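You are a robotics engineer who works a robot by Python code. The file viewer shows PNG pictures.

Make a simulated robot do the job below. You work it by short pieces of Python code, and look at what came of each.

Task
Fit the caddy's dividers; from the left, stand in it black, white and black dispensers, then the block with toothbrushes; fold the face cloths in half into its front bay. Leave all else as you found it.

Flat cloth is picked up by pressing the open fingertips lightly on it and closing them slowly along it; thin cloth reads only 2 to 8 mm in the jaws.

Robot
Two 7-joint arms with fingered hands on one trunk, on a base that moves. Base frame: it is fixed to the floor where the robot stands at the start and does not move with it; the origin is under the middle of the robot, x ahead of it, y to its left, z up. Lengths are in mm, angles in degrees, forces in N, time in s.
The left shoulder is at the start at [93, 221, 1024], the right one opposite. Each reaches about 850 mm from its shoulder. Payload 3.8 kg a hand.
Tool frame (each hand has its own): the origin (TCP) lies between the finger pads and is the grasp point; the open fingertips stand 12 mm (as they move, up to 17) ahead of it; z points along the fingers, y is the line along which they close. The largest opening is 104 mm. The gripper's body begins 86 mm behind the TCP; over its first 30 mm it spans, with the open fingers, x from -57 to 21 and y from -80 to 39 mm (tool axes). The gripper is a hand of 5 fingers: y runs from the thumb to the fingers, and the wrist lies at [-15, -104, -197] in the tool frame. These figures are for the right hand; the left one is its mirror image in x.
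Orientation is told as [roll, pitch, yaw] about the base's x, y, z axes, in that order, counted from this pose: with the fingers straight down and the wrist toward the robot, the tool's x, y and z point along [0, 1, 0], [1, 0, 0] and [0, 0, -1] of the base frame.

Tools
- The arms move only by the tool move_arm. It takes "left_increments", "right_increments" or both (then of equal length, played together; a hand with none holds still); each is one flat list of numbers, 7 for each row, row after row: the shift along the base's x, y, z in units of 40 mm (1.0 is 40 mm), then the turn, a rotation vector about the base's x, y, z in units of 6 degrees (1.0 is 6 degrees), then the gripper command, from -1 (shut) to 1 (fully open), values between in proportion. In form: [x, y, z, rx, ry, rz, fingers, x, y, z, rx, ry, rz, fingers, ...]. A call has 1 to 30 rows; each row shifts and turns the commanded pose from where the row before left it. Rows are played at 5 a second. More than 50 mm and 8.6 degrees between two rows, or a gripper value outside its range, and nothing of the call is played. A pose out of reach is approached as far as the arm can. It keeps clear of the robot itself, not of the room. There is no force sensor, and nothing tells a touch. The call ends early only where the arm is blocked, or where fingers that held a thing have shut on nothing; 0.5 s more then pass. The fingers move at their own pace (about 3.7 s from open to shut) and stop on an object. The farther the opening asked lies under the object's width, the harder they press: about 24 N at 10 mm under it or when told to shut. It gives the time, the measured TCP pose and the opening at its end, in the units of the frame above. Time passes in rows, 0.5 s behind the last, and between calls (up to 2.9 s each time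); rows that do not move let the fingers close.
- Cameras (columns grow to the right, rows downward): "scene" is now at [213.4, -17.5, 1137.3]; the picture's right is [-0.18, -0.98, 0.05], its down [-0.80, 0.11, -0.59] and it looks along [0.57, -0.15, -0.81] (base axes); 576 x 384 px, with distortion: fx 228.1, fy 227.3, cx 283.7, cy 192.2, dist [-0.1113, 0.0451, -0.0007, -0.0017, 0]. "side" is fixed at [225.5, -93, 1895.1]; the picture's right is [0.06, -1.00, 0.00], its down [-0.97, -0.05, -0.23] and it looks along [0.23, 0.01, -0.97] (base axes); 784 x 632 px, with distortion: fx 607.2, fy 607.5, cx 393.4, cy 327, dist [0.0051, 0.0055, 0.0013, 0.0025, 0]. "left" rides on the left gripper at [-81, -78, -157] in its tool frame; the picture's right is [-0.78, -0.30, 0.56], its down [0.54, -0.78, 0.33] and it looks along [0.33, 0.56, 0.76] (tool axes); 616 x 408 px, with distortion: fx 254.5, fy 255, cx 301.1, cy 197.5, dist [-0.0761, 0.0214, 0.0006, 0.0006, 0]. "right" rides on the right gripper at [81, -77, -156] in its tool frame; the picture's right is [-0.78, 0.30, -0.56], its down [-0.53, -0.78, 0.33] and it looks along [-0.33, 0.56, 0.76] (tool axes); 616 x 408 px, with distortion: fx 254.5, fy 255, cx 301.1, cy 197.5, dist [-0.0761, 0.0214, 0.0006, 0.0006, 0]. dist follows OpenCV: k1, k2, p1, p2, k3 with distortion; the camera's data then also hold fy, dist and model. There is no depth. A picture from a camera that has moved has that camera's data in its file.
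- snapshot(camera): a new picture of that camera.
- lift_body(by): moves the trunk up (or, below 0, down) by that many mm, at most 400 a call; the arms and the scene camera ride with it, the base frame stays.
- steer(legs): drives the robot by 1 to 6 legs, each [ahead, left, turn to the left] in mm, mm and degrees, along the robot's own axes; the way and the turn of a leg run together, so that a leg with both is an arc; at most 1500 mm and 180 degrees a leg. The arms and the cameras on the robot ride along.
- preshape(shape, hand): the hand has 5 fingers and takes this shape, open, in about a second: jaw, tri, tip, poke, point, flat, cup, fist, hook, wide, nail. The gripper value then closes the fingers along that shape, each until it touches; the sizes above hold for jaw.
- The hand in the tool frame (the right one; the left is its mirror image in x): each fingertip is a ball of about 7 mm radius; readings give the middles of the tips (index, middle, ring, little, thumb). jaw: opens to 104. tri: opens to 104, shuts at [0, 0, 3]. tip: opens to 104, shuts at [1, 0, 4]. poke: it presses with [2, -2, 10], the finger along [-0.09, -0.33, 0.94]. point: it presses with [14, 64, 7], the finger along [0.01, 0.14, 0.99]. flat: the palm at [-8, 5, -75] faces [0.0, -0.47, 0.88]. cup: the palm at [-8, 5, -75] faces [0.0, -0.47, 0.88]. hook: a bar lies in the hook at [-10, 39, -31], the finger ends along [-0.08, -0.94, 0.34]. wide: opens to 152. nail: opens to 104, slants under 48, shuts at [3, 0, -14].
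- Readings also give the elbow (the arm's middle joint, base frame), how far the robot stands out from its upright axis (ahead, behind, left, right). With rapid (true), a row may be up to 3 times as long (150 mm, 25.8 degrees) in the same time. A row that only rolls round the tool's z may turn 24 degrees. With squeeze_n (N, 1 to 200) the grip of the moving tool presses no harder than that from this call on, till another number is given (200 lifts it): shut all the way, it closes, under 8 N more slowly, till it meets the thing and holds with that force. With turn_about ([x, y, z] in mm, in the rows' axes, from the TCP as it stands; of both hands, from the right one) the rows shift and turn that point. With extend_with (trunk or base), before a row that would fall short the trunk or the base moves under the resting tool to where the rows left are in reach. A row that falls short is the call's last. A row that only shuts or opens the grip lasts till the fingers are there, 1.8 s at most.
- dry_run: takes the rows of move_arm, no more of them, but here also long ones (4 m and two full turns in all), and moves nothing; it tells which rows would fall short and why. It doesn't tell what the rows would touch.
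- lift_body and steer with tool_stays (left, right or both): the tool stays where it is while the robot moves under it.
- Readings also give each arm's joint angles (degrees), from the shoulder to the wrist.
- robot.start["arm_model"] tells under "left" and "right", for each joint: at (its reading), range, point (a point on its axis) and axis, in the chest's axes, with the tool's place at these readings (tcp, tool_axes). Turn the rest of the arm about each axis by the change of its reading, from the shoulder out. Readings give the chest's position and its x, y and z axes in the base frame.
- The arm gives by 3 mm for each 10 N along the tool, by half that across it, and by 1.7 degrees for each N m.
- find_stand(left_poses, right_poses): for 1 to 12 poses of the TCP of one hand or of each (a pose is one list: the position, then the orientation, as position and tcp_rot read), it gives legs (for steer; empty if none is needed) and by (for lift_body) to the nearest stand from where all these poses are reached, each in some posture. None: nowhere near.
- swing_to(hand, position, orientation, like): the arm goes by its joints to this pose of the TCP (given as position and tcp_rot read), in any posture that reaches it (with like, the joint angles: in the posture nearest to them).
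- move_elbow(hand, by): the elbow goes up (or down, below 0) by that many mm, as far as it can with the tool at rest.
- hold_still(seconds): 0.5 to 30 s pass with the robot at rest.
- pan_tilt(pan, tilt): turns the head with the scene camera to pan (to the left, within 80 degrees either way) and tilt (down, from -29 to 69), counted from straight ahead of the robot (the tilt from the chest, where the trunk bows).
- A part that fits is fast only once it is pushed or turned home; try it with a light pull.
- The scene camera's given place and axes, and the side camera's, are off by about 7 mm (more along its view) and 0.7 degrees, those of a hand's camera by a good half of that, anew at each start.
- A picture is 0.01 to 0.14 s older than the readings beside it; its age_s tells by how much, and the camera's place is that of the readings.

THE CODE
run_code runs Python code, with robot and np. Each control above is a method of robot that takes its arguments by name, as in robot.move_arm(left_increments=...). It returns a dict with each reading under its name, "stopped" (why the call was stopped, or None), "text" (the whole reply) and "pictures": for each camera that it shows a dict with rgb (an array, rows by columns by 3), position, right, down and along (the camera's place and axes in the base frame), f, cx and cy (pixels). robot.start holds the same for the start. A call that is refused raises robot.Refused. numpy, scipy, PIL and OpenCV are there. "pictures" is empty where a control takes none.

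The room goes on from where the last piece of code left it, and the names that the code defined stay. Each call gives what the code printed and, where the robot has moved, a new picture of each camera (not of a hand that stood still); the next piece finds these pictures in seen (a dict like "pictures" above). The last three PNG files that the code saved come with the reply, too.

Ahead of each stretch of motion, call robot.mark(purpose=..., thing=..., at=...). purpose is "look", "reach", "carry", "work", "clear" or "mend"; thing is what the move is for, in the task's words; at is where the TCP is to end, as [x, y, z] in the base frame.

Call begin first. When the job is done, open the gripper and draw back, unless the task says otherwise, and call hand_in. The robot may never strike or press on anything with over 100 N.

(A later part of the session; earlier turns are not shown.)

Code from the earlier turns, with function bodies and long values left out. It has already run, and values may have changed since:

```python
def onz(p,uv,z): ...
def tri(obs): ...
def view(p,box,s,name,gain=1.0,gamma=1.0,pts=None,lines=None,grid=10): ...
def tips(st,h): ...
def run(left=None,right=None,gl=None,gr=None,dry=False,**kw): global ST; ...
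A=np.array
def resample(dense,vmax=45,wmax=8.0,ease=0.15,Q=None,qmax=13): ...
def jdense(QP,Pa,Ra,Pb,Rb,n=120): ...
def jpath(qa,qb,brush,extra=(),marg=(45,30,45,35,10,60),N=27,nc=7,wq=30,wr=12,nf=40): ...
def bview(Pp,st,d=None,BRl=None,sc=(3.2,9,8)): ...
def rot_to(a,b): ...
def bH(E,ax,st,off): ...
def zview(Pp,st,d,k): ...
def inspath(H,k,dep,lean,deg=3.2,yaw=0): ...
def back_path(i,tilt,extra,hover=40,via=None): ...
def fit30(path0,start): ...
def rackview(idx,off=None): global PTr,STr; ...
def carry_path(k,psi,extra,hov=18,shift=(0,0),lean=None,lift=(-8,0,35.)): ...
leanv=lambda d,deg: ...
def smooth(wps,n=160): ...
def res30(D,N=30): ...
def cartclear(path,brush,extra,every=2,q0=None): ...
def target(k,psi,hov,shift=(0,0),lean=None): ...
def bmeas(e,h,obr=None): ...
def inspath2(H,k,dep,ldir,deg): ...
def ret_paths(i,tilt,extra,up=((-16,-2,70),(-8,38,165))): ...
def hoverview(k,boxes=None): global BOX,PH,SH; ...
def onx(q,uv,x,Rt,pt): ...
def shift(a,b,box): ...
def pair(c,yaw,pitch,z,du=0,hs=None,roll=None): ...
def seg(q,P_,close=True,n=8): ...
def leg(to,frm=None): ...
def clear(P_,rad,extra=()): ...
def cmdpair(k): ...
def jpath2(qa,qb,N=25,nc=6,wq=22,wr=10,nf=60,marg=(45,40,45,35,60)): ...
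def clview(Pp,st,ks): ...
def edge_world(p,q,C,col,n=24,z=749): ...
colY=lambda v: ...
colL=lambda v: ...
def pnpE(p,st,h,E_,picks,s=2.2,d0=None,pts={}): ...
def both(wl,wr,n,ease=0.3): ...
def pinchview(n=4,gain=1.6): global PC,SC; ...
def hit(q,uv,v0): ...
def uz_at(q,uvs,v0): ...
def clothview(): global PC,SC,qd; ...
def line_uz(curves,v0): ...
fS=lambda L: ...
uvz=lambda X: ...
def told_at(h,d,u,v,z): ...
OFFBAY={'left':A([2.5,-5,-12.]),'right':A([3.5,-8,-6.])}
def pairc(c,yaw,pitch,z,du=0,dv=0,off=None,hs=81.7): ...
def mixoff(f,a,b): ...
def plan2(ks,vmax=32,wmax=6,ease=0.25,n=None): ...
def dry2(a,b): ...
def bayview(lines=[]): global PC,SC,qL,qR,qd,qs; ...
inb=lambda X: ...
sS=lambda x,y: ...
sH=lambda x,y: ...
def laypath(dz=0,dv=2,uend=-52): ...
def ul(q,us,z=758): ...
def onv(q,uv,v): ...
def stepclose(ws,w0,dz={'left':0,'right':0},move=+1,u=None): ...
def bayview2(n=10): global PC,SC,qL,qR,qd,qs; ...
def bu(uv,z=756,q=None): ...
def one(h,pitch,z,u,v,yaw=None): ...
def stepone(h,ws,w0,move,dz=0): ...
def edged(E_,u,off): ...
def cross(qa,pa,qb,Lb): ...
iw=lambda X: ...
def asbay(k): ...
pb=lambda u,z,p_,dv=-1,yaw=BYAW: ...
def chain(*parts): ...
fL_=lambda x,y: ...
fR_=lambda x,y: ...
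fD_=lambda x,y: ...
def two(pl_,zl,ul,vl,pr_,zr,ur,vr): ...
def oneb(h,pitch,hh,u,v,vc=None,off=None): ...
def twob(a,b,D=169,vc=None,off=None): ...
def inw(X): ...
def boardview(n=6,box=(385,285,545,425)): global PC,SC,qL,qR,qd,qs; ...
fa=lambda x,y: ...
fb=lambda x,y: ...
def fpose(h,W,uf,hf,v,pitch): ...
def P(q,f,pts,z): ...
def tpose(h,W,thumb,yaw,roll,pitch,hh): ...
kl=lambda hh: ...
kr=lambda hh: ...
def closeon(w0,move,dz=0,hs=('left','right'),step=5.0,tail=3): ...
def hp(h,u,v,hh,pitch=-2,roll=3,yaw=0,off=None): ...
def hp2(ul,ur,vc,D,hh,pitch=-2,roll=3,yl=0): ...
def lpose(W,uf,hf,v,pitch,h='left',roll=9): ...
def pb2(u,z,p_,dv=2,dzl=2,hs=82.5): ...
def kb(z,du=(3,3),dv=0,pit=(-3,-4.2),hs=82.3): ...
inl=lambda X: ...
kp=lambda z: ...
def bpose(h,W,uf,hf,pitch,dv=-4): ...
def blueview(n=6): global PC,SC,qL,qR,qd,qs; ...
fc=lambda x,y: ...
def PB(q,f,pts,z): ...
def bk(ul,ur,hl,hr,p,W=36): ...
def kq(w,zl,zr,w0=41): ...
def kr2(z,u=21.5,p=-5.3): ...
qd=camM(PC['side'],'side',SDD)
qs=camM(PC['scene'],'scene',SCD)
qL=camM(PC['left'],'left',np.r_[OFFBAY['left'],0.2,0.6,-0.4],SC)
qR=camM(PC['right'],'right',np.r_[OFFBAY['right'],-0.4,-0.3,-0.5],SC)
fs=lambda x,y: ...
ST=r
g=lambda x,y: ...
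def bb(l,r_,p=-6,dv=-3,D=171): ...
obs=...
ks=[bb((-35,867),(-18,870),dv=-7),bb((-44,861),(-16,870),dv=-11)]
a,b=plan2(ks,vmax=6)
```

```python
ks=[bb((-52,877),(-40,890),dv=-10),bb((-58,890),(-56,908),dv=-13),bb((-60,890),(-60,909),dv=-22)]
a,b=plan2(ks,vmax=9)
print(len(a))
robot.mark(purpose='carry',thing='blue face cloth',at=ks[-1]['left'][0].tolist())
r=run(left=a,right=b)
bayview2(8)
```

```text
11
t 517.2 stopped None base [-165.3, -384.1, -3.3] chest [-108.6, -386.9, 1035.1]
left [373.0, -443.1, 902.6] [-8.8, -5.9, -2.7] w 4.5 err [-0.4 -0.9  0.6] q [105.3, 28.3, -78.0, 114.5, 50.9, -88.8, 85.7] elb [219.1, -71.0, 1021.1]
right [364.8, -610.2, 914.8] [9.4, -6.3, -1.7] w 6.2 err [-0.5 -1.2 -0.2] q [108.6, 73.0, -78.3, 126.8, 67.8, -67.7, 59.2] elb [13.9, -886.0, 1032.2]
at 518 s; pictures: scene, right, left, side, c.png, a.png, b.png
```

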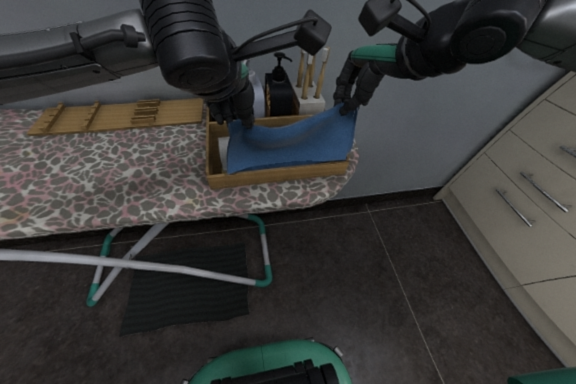

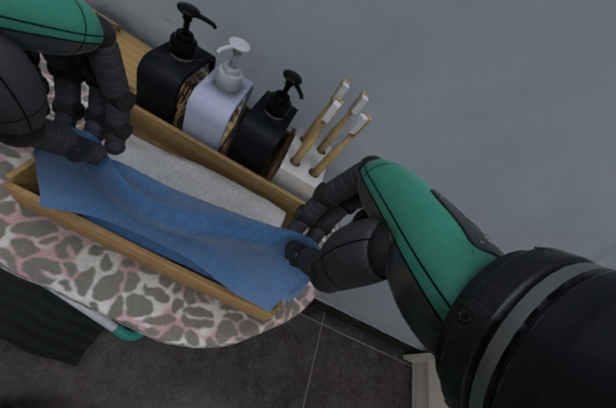

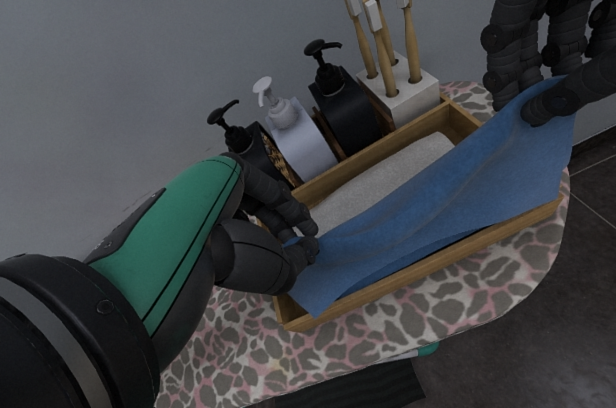

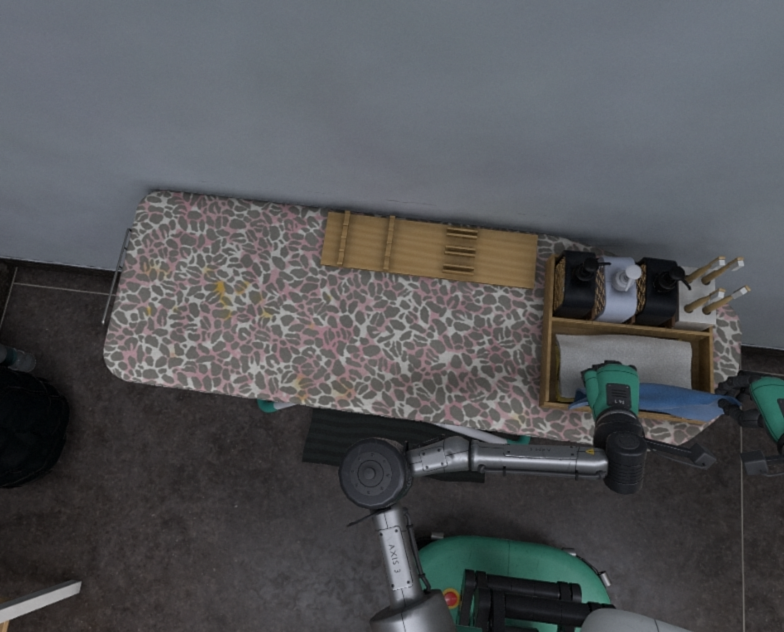

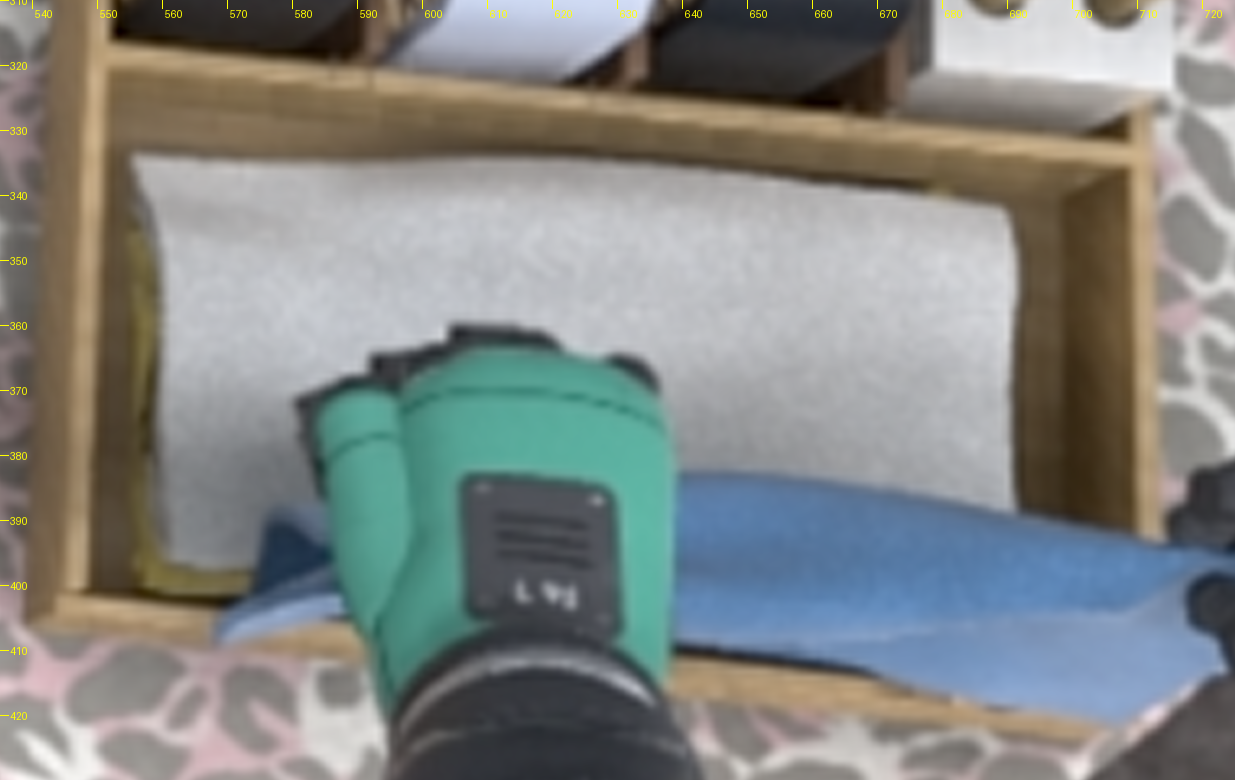

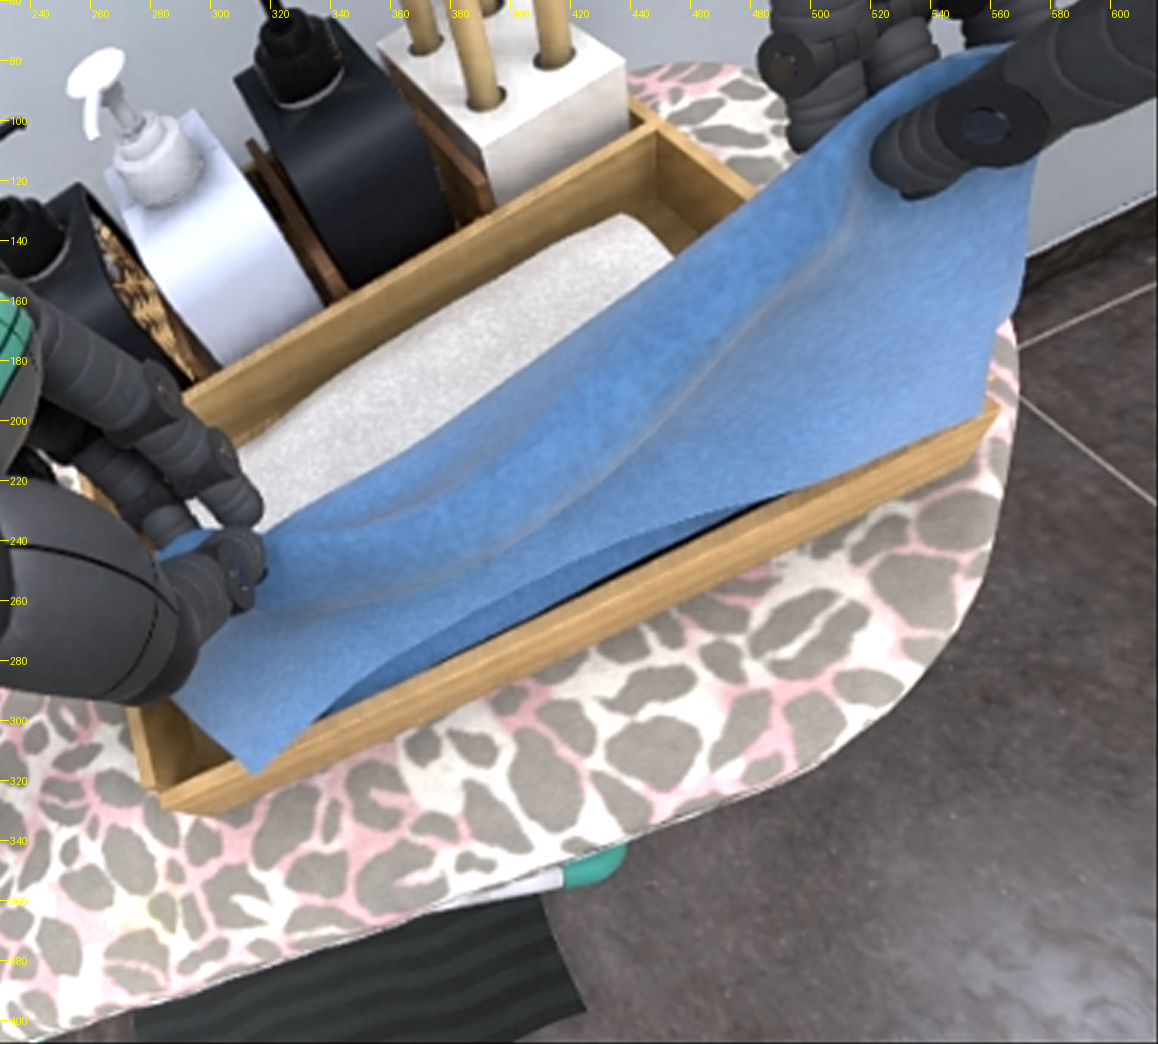

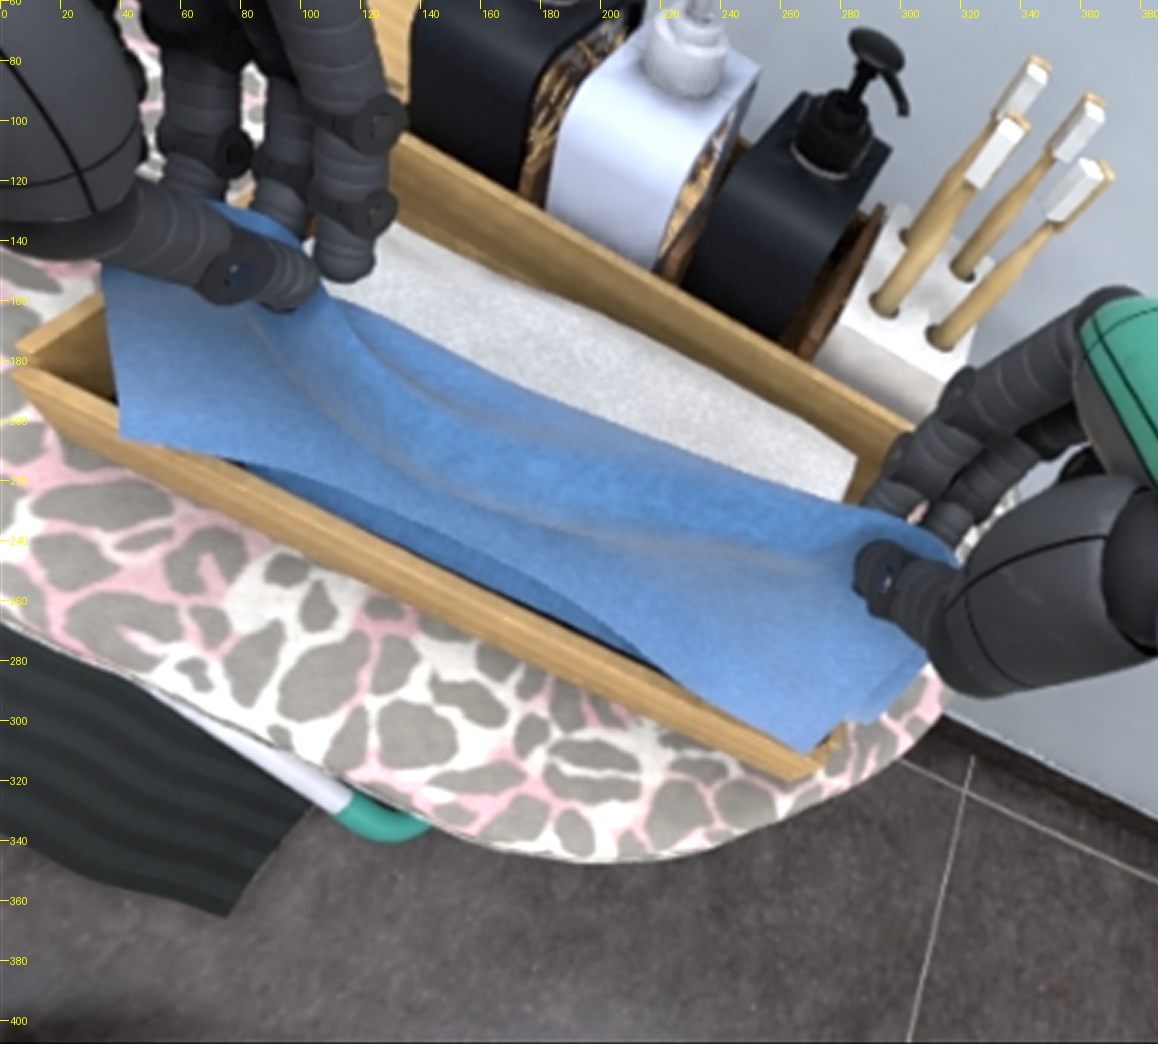

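```python
for k,o in {'topL':[(qL,(315,317.7)),(qR,(40.3,205.3)),(qd,(568.4,408.9))],'topR':[(qL,(556.7,197.7)),(qR,(269.3,310.7))],'botR':[(qL,(566,166.7)),(qR,(289.3,301.3))]}.items():
    X,e=tri([(p,A(u)) for p,u in o]); print(k,inb(X),e)
for z in (770,780,790): print(inb(onz(qd,A((573.8,401.5)),z)))
for h in ('left','right'): print(h,[inb(t+OFFBAY[h]) for t in tips(ST,h)])
view(qs,(195,95,375,195),6.5,'a.png',gain=2.2,gamma=0.85,grid=10)
```

```text
topL [-85.7, 107.1, 791.6] [array([ 0.3, -0.6]), array([-1.5,  0.6]), array([ 0. , -0.3])]
topR [-80.6, -139.4, 790.2] [array([-0.7, -0.9]), array([-0.4,  0.8])]
botR [-69.3, -150.0, 814.1] [array([-0.1, -0.1]), array([-0. ,  0.1])]
[-68.9, 91.8, 770.0]
[-70.3, 94.7, 780.0]
[-71.7, 97.5, 790.0]
left [[-46.8, 54.0, 888.4], [-49.7, 73.5, 885.4], [-55.7, 88.9, 886.5], [-54.6, 105.4, 897.1], [-61.5, 58.5, 890.5]]
right [[-48.9, -102.1, 907.4], [-48.6, -118.2, 904.6], [-54.5, -135.7, 905.5], [-53.2, -150.9, 914.5], [-65.6, -106.3, 907.9]]
at 518 s; pictures: a.png
```

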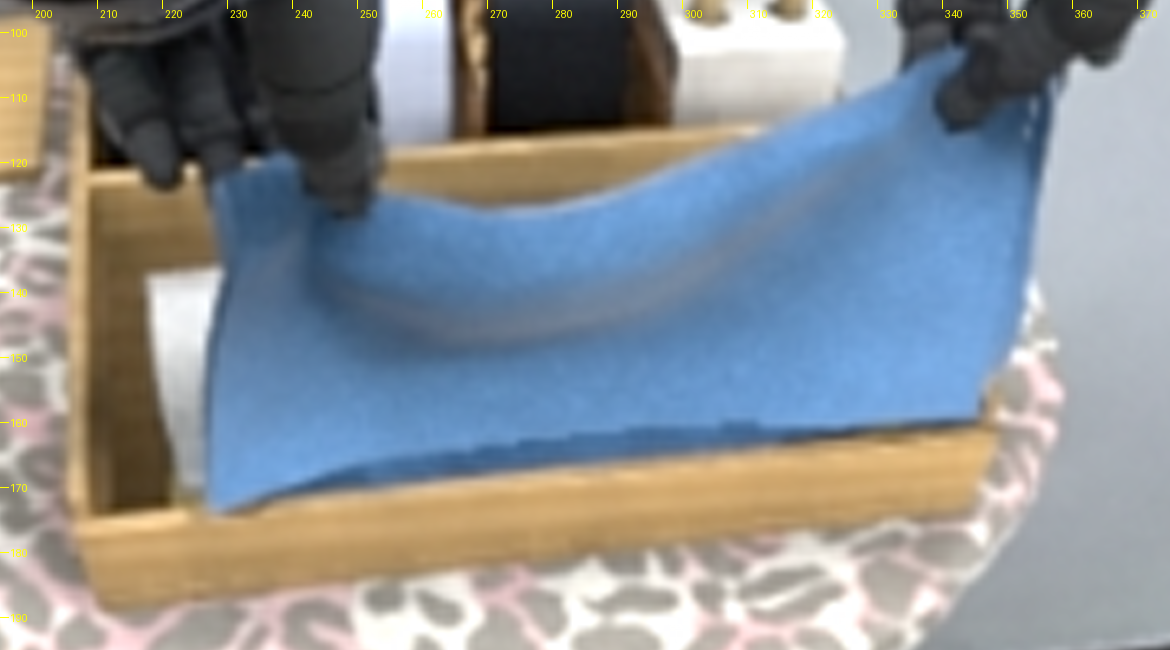

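```python
ks=[bb((-54,912),(-54,930),dv=-17),bb((-50,916),(-50,935),dv=3)]
a,b=plan2(ks,vmax=11)
print(len(a))
robot.mark(purpose='carry',thing='blue face cloth',at=ks[-1]['left'][0].tolist())
r=run(left=a,right=b)
bayview2(8)
```

```text
6
t 519.4 stopped None base [-165.3, -384.1, -3.3] chest [-108.7, -387.1, 1035.3]
left [384.1, -418.6, 927.9] [-8.8, -5.9, -2.7] w 4.5 err [-0.4 -1.  -0.1] q [107.2, 32.3, -75.6, 114.4, 54.8, -88.2, 81.6] elb [210.9, -52.1, 1031.8]
right [375.7, -585.4, 941.0] [9.3, -6.2, -1.8] w 6.2 err [-0.6 -1.   0. ] q [110.8, 66.3, -76.2, 123.5, 69.0, -72.5, 61.1] elb [45.1, -872.9, 1040.2]
at 520 s; pictures: scene, right, left, side, c.png, a.png, b.png
```

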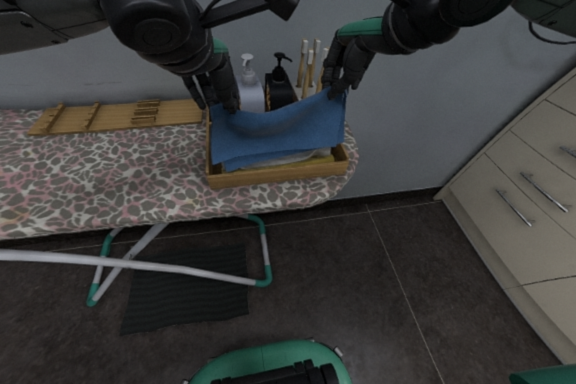

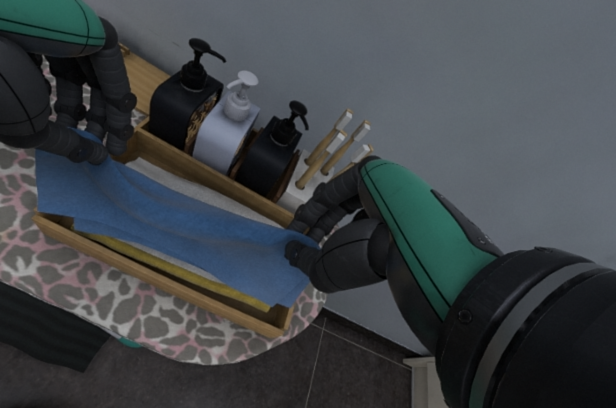

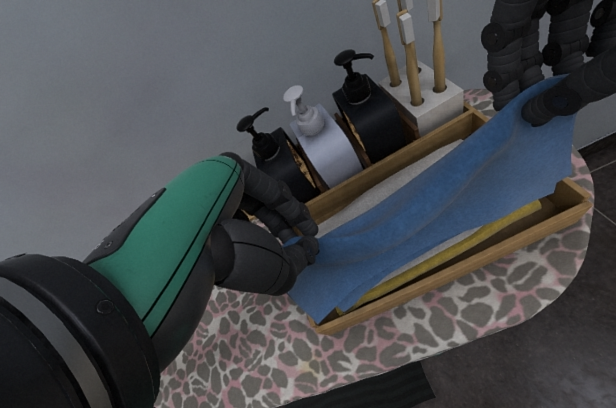

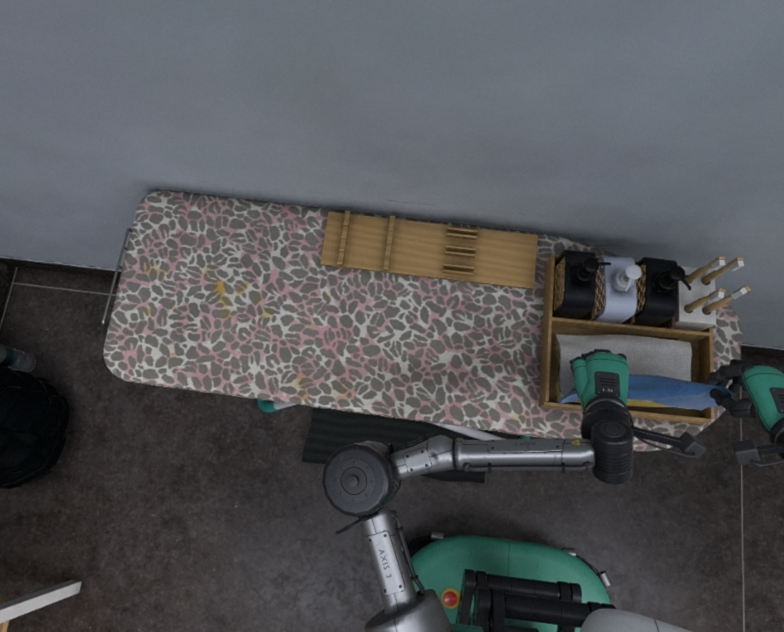

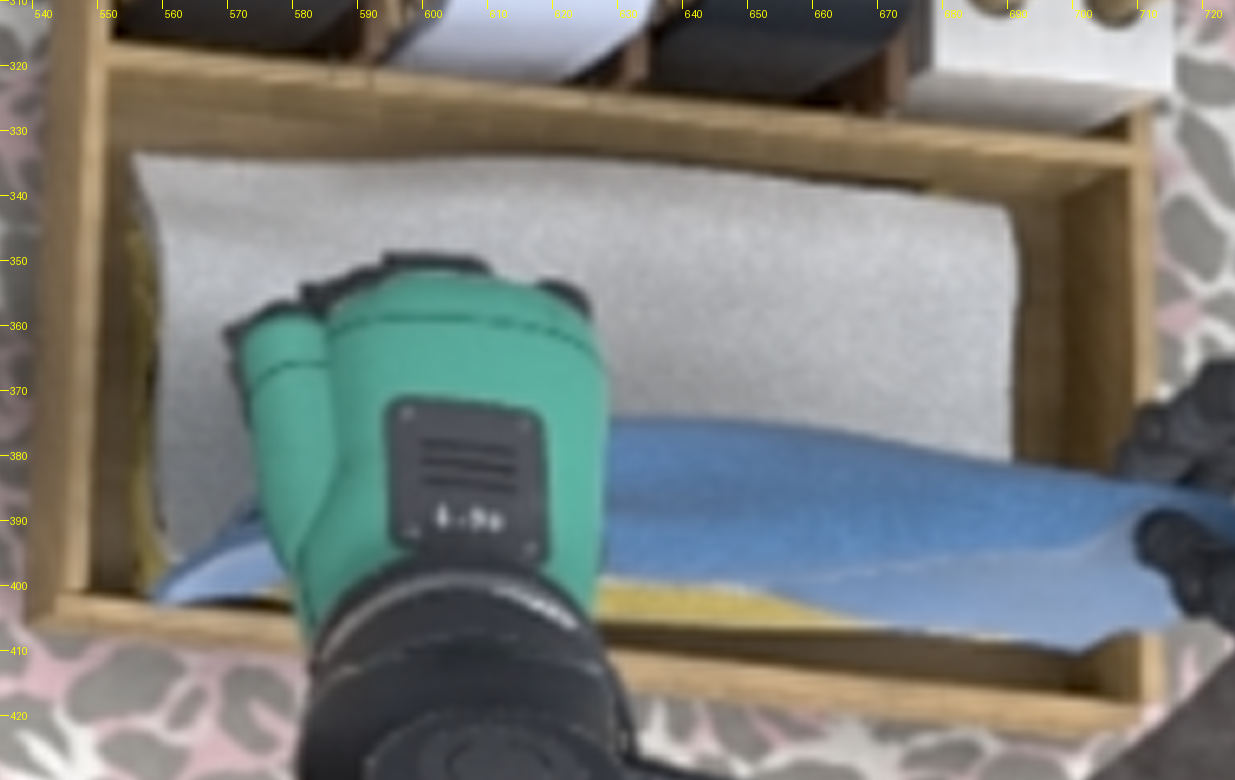

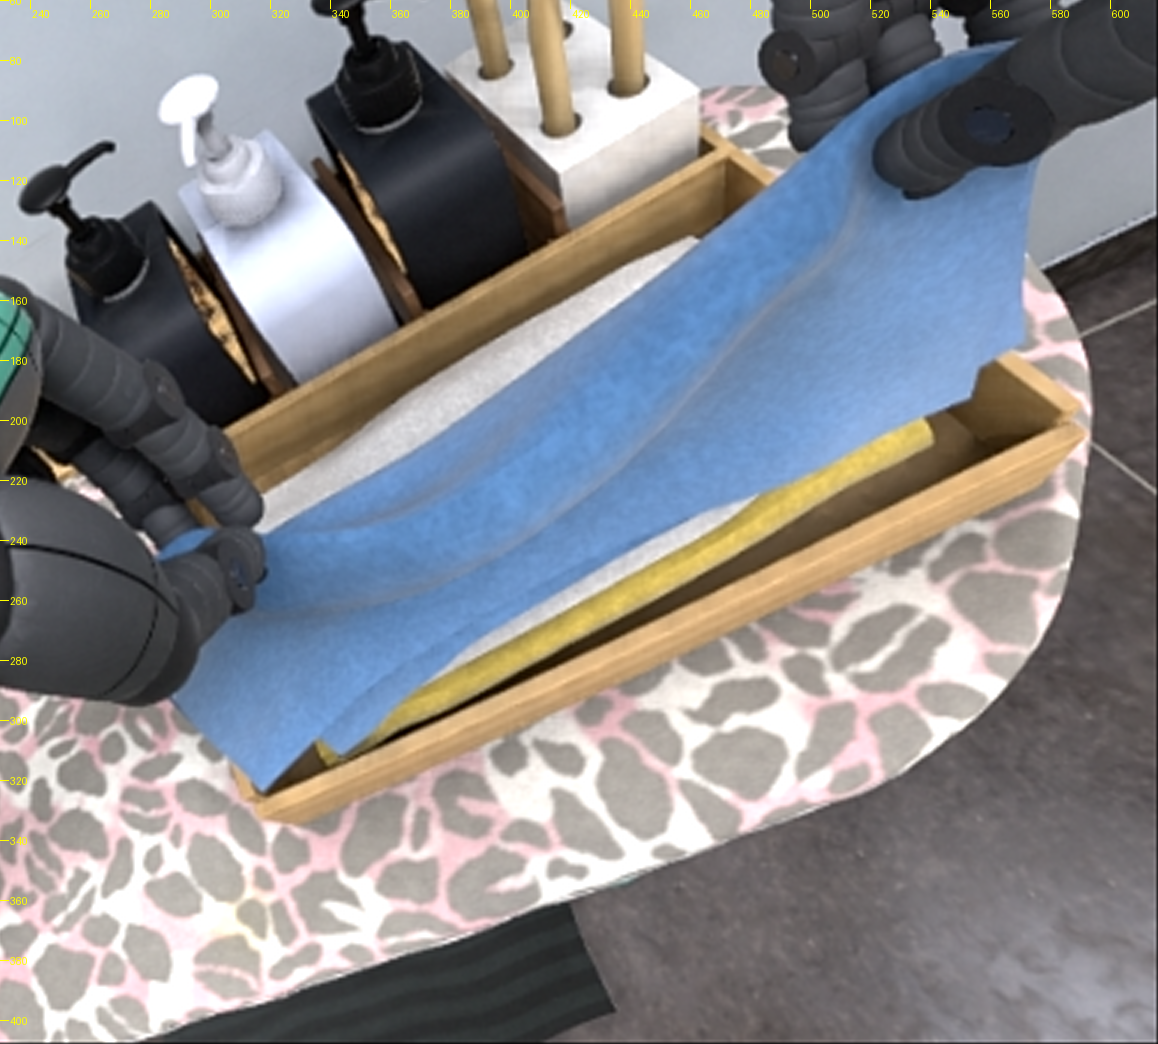

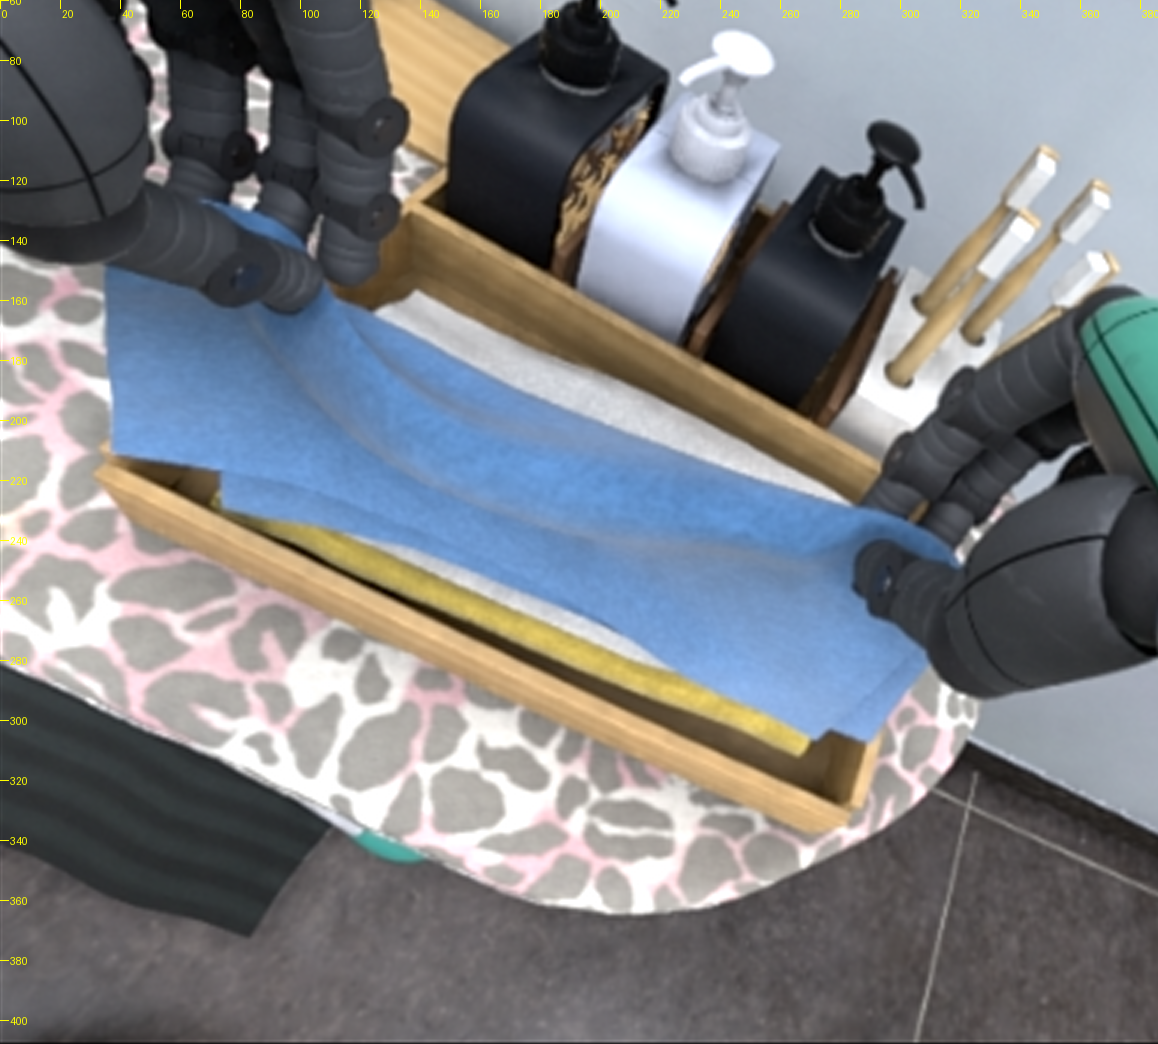

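```python
A3=lambda x,y:(230+x/3,60+y/3); B3=lambda x,y:(x/3,60+y/3); C3=lambda x,y:(535+x/6.5,310+y/6.5)
def corners(d):
    for k,o in d.items():
        X,e=tri([(p,A(u)) for p,u in o]); print(k,inb(X),e)
corners({'topL':[(qL,A3(263,793)),(qR,B3(112,453)),(qd,C3(150,598))],'botL':[(qL,A3(338,757)),(qR,B3(222,510))],'topR':[(qL,A3(972,398)),(qR,B3(818,742)),(qd,C3(1083,652))],'botR':[(qL,A3(1026,340)),(qR,B3(870,742))]})
```

```text
topL [-80.2, 132.2, 814.1] [array([-0.1, -2.6]), array([-1.5,  0.5]), array([-0.2,  0.8])]
botL [-67.5, 118.6, 760.1] [array([-0.3, -1. ]), array([-0.9,  0.8])]
topR [-67.5, -115.2, 820.3] [array([ 1.2, -1.5]), array([-0.8,  1.1]), array([-0.6, -0.5])]
botR [-60.6, -133.6, 824.8] [array([-0.9, -1.1]), array([-0.4,  0.9])]
at 520 s; pictures: none, as the robot has not moved
```

```python
ks=[bb((-59,913),(-60,932),dv=3),bb((-50,898),(-55,915),dv=-3),bb((-37,883),(-46,899),dv=-11),bb((-27,870),(-34,885),dv=-11)]
a,b=plan2(ks,vmax=8)
print(len(a))
robot.mark(purpose='carry',thing='blue face cloth',at=ks[-1]['left'][0].tolist())
r=run(left=a,right=b)
bayview2(8)
```

```text
13
t 522.7 stopped None base [-165.3, -384.1, -3.3] chest [-108.5, -386.7, 1035.8]
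left [406.6, -433.1, 882.1] [-8.8, -5.8, -2.6] w 4.5 err [-0.3 -0.6  0.1] q [102.8, 29.6, -79.1, 109.8, 48.7, -83.6, 81.8] elb [216.0, -65.2, 1010.0]
right [390.6, -600.0, 891.1] [9.3, -6.2, -1.7] w 6.2 err [-1.1 -0.8  0.1] q [106.2, 68.2, -80.7, 122.3, 63.4, -65.1, 60.4] elb [37.1, -877.0, 1027.1]
at 525 s; pictures: scene, right, left, side, c.png, a.png, b.png
```

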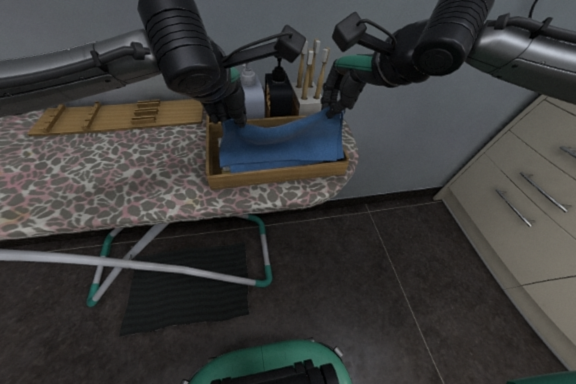

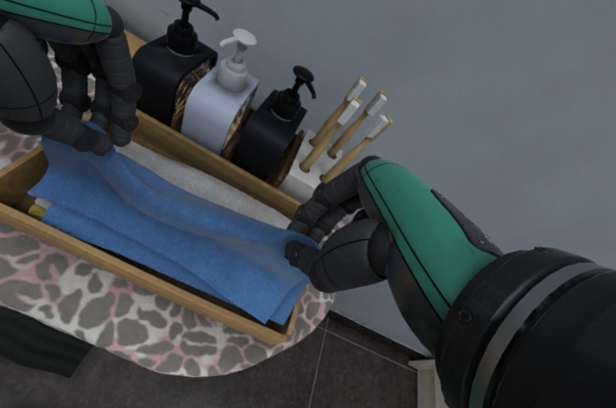

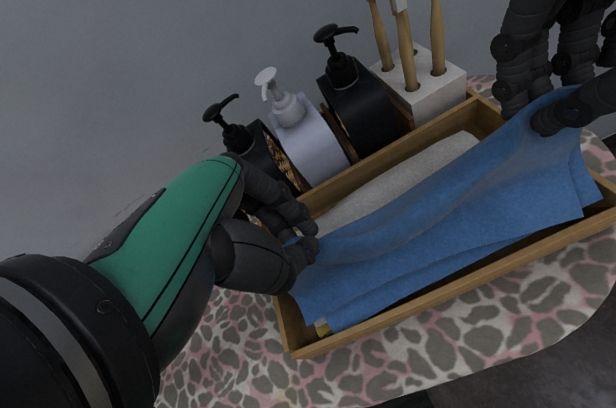

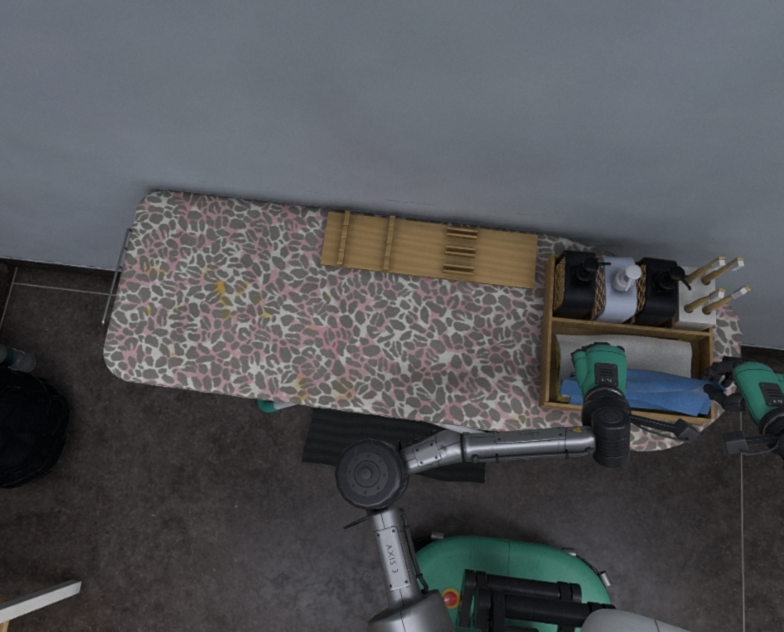

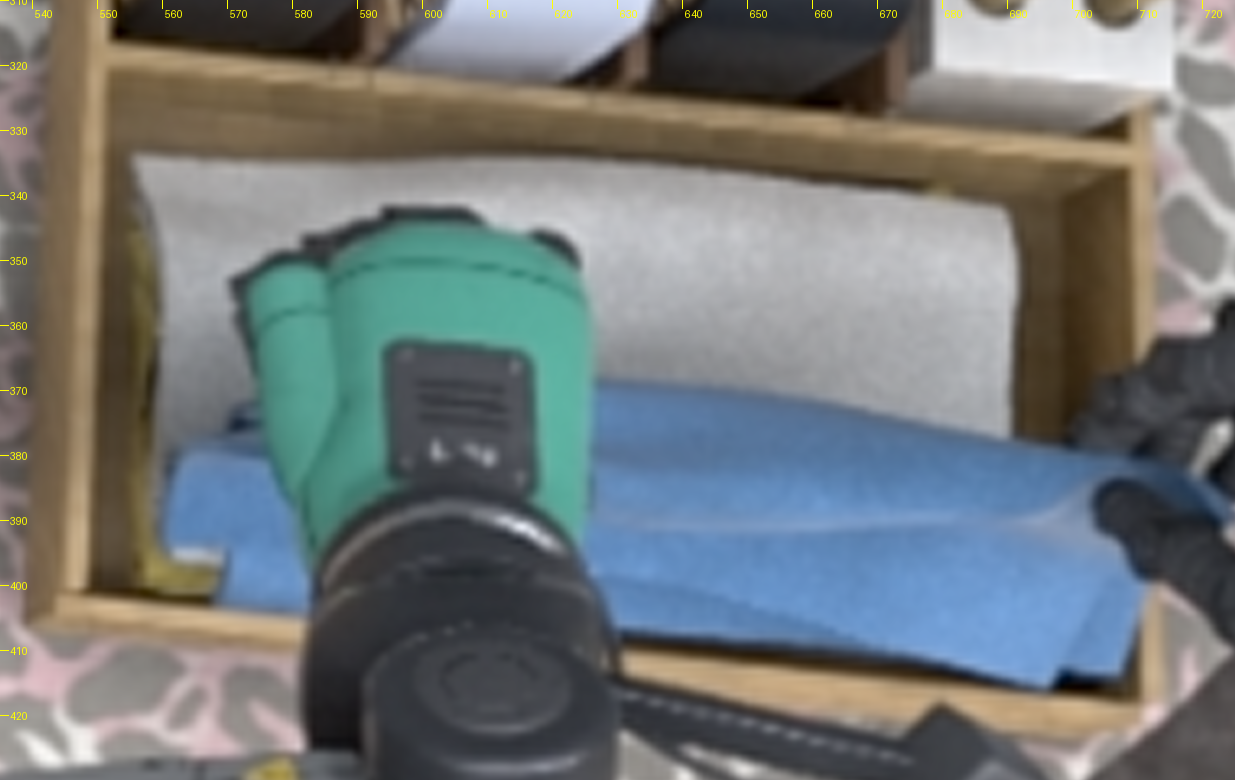

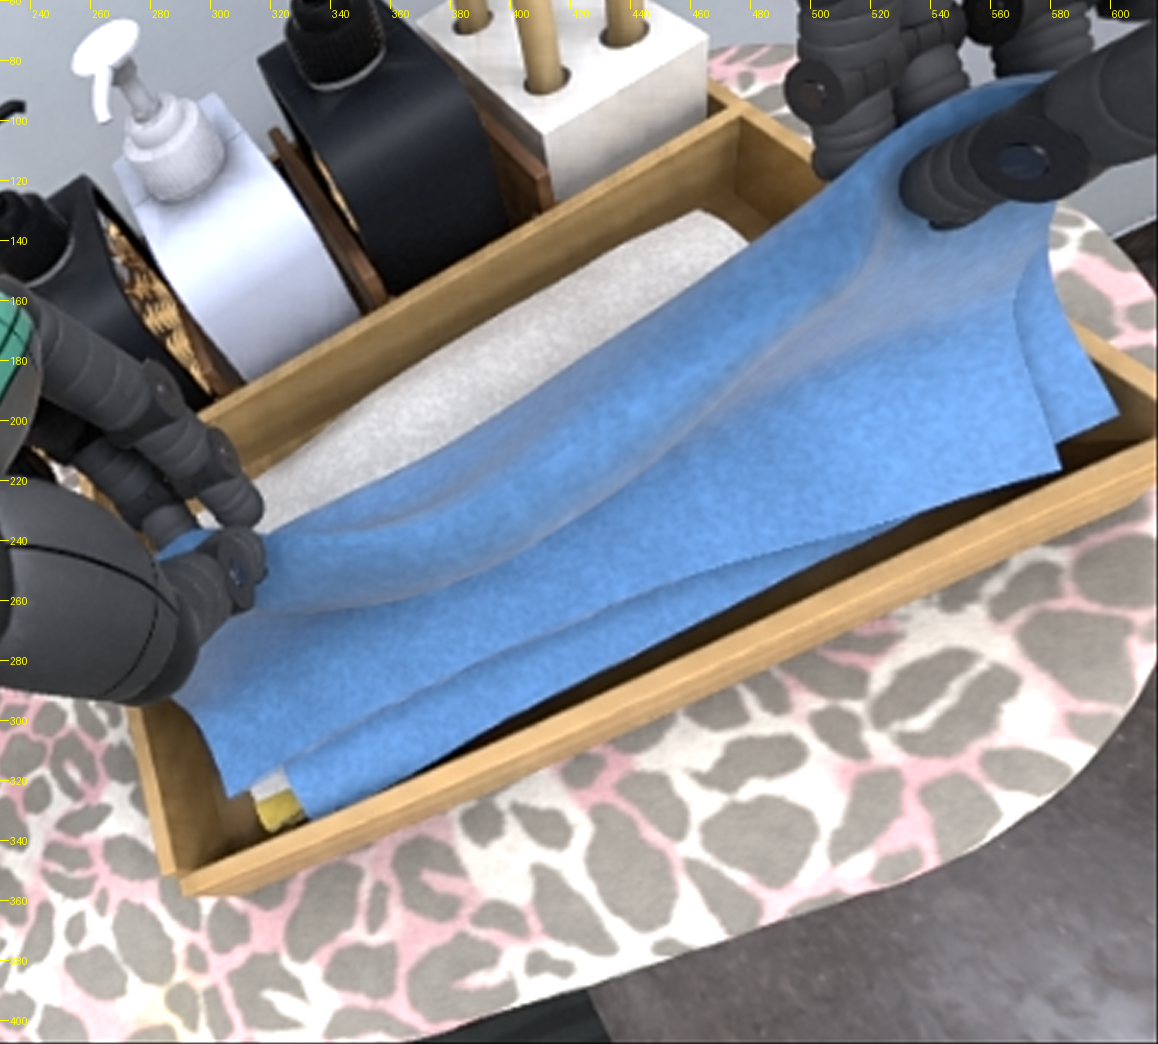

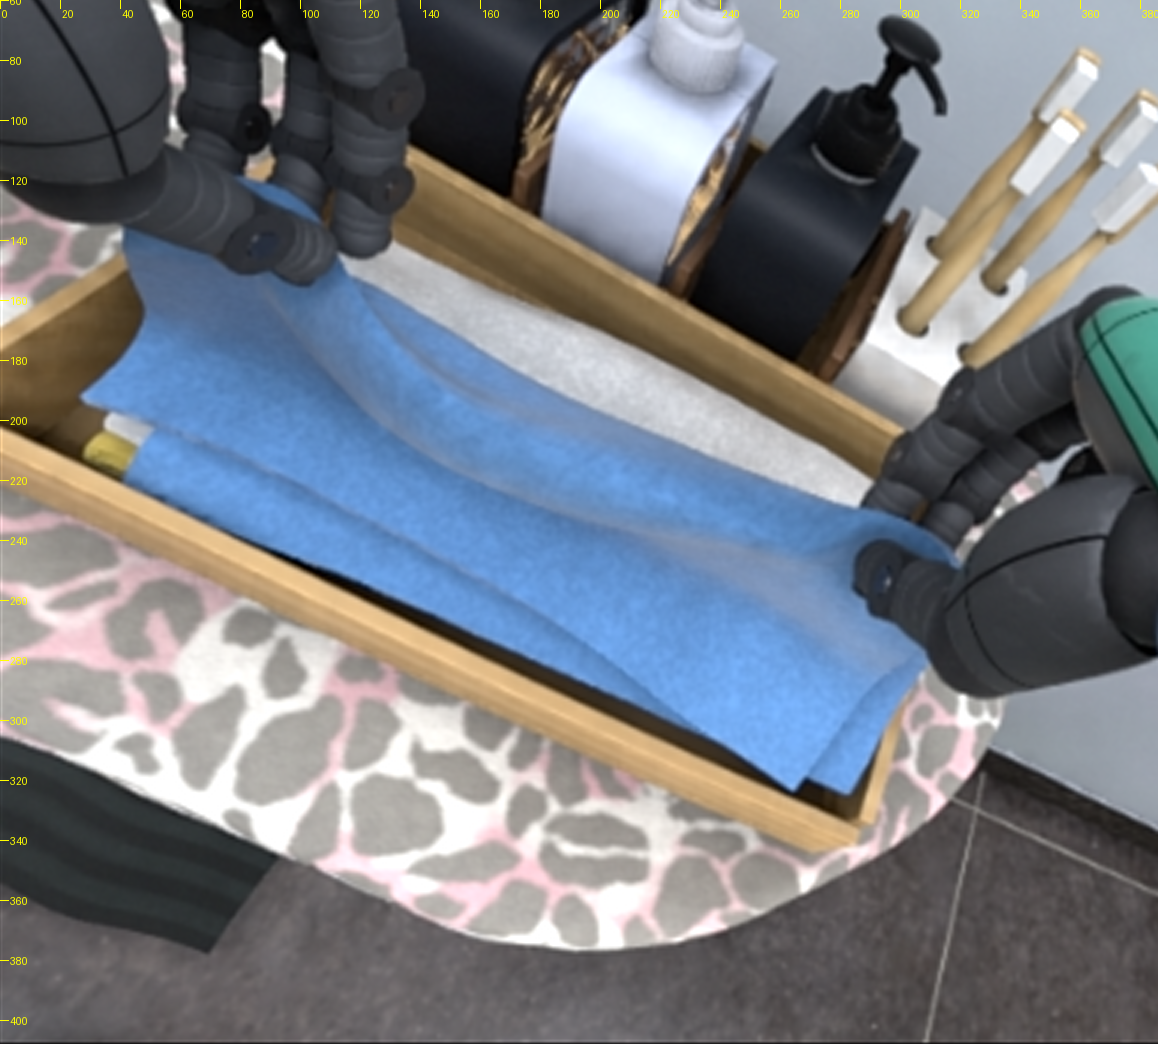

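```python
corners({'topL':[(qL,A3(229,797)),(qR,B3(82,398)),(qd,C3(163,545))],'botL':[(qL,A3(307,820)),(qR,B3(125,483)),(qd,C3(216,606))],'topR':[(qL,A3(1061,470)),(qR,B3(793,792)),(qd,C3(1048,690))],'botR':[(qL,A3(1119,412)),(qR,B3(851,793)),(qd,C3(1118,678))]})
```

```text
topL [-60.5, 122.4, 788.4] [array([ 0.5, -1.1]), array([-1.2, -0.2]), array([-0.1,  0.2])]
botL [-73.4, 103.5, 775.2] [array([ 1.3, -1.1]), array([-2.5,  0. ]), array([-0.1, -0.3])]
topR [-74.2, -121.9, 786.3] [array([ 1.7, -0.6]), array([-0.1,  0.6]), array([-0.7, -0.4])]
botR [-68.5, -140.0, 789.7] [array([ 2.3, -0.4]), array([-0.8,  0.9]), array([-0.3, -0.9])]
at 525 s; pictures: none, as the robot has not moved
```

```python
ks=[bb((-8,850),(-12,862),dv=-10),bb((12,828),(14,833),dv=-9),bb((28,805),(34,805),dv=-8)]
a,b=plan2(ks,vmax=15)
print(len(a))
robot.mark(purpose='carry',thing='blue face cloth',at=ks[-1]['left'][0].tolist())
r=run(left=a,right=b)
bayview2(8)
for h in ('left','right'): print(h,[inb(t+OFFBAY[h]) for t in tips(ST,h)])
```

```text
10
t 527.4 stopped None base [-165.3, -384.1, -3.3] chest [-108.0, -386.9, 1034.5]
left [461.7, -432.5, 817.6] [-8.9, -6.2, -2.6] w 4.5 err [-0.2 -1.1  0.6] q [97.9, 27.4, -83.5, 98.4, 42.9, -72.7, 78.5] elb [218.0, -75.0, 982.9]
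right [459.1, -600.0, 811.4] [9.3, -6.2, -1.6] w 6.2 err [-0.7 -0.6  0.4] q [100.1, 58.6, -86.8, 106.8, 55.6, -54.2, 59.4] elb [80.0, -852.9, 1003.0]
left [[41.4, 68.4, 803.4], [38.5, 87.8, 800.5], [32.5, 103.2, 801.5], [33.5, 119.8, 812.1], [26.7, 72.8, 805.5]]
right [[44.9, -88.0, 804.0], [45.2, -104.0, 801.2], [39.3, -121.5, 802.2], [40.7, -136.7, 811.2], [28.2, -92.1, 804.6]]
at 527 s; pictures: scene, right, left, side, c.png, a.png, b.png
```

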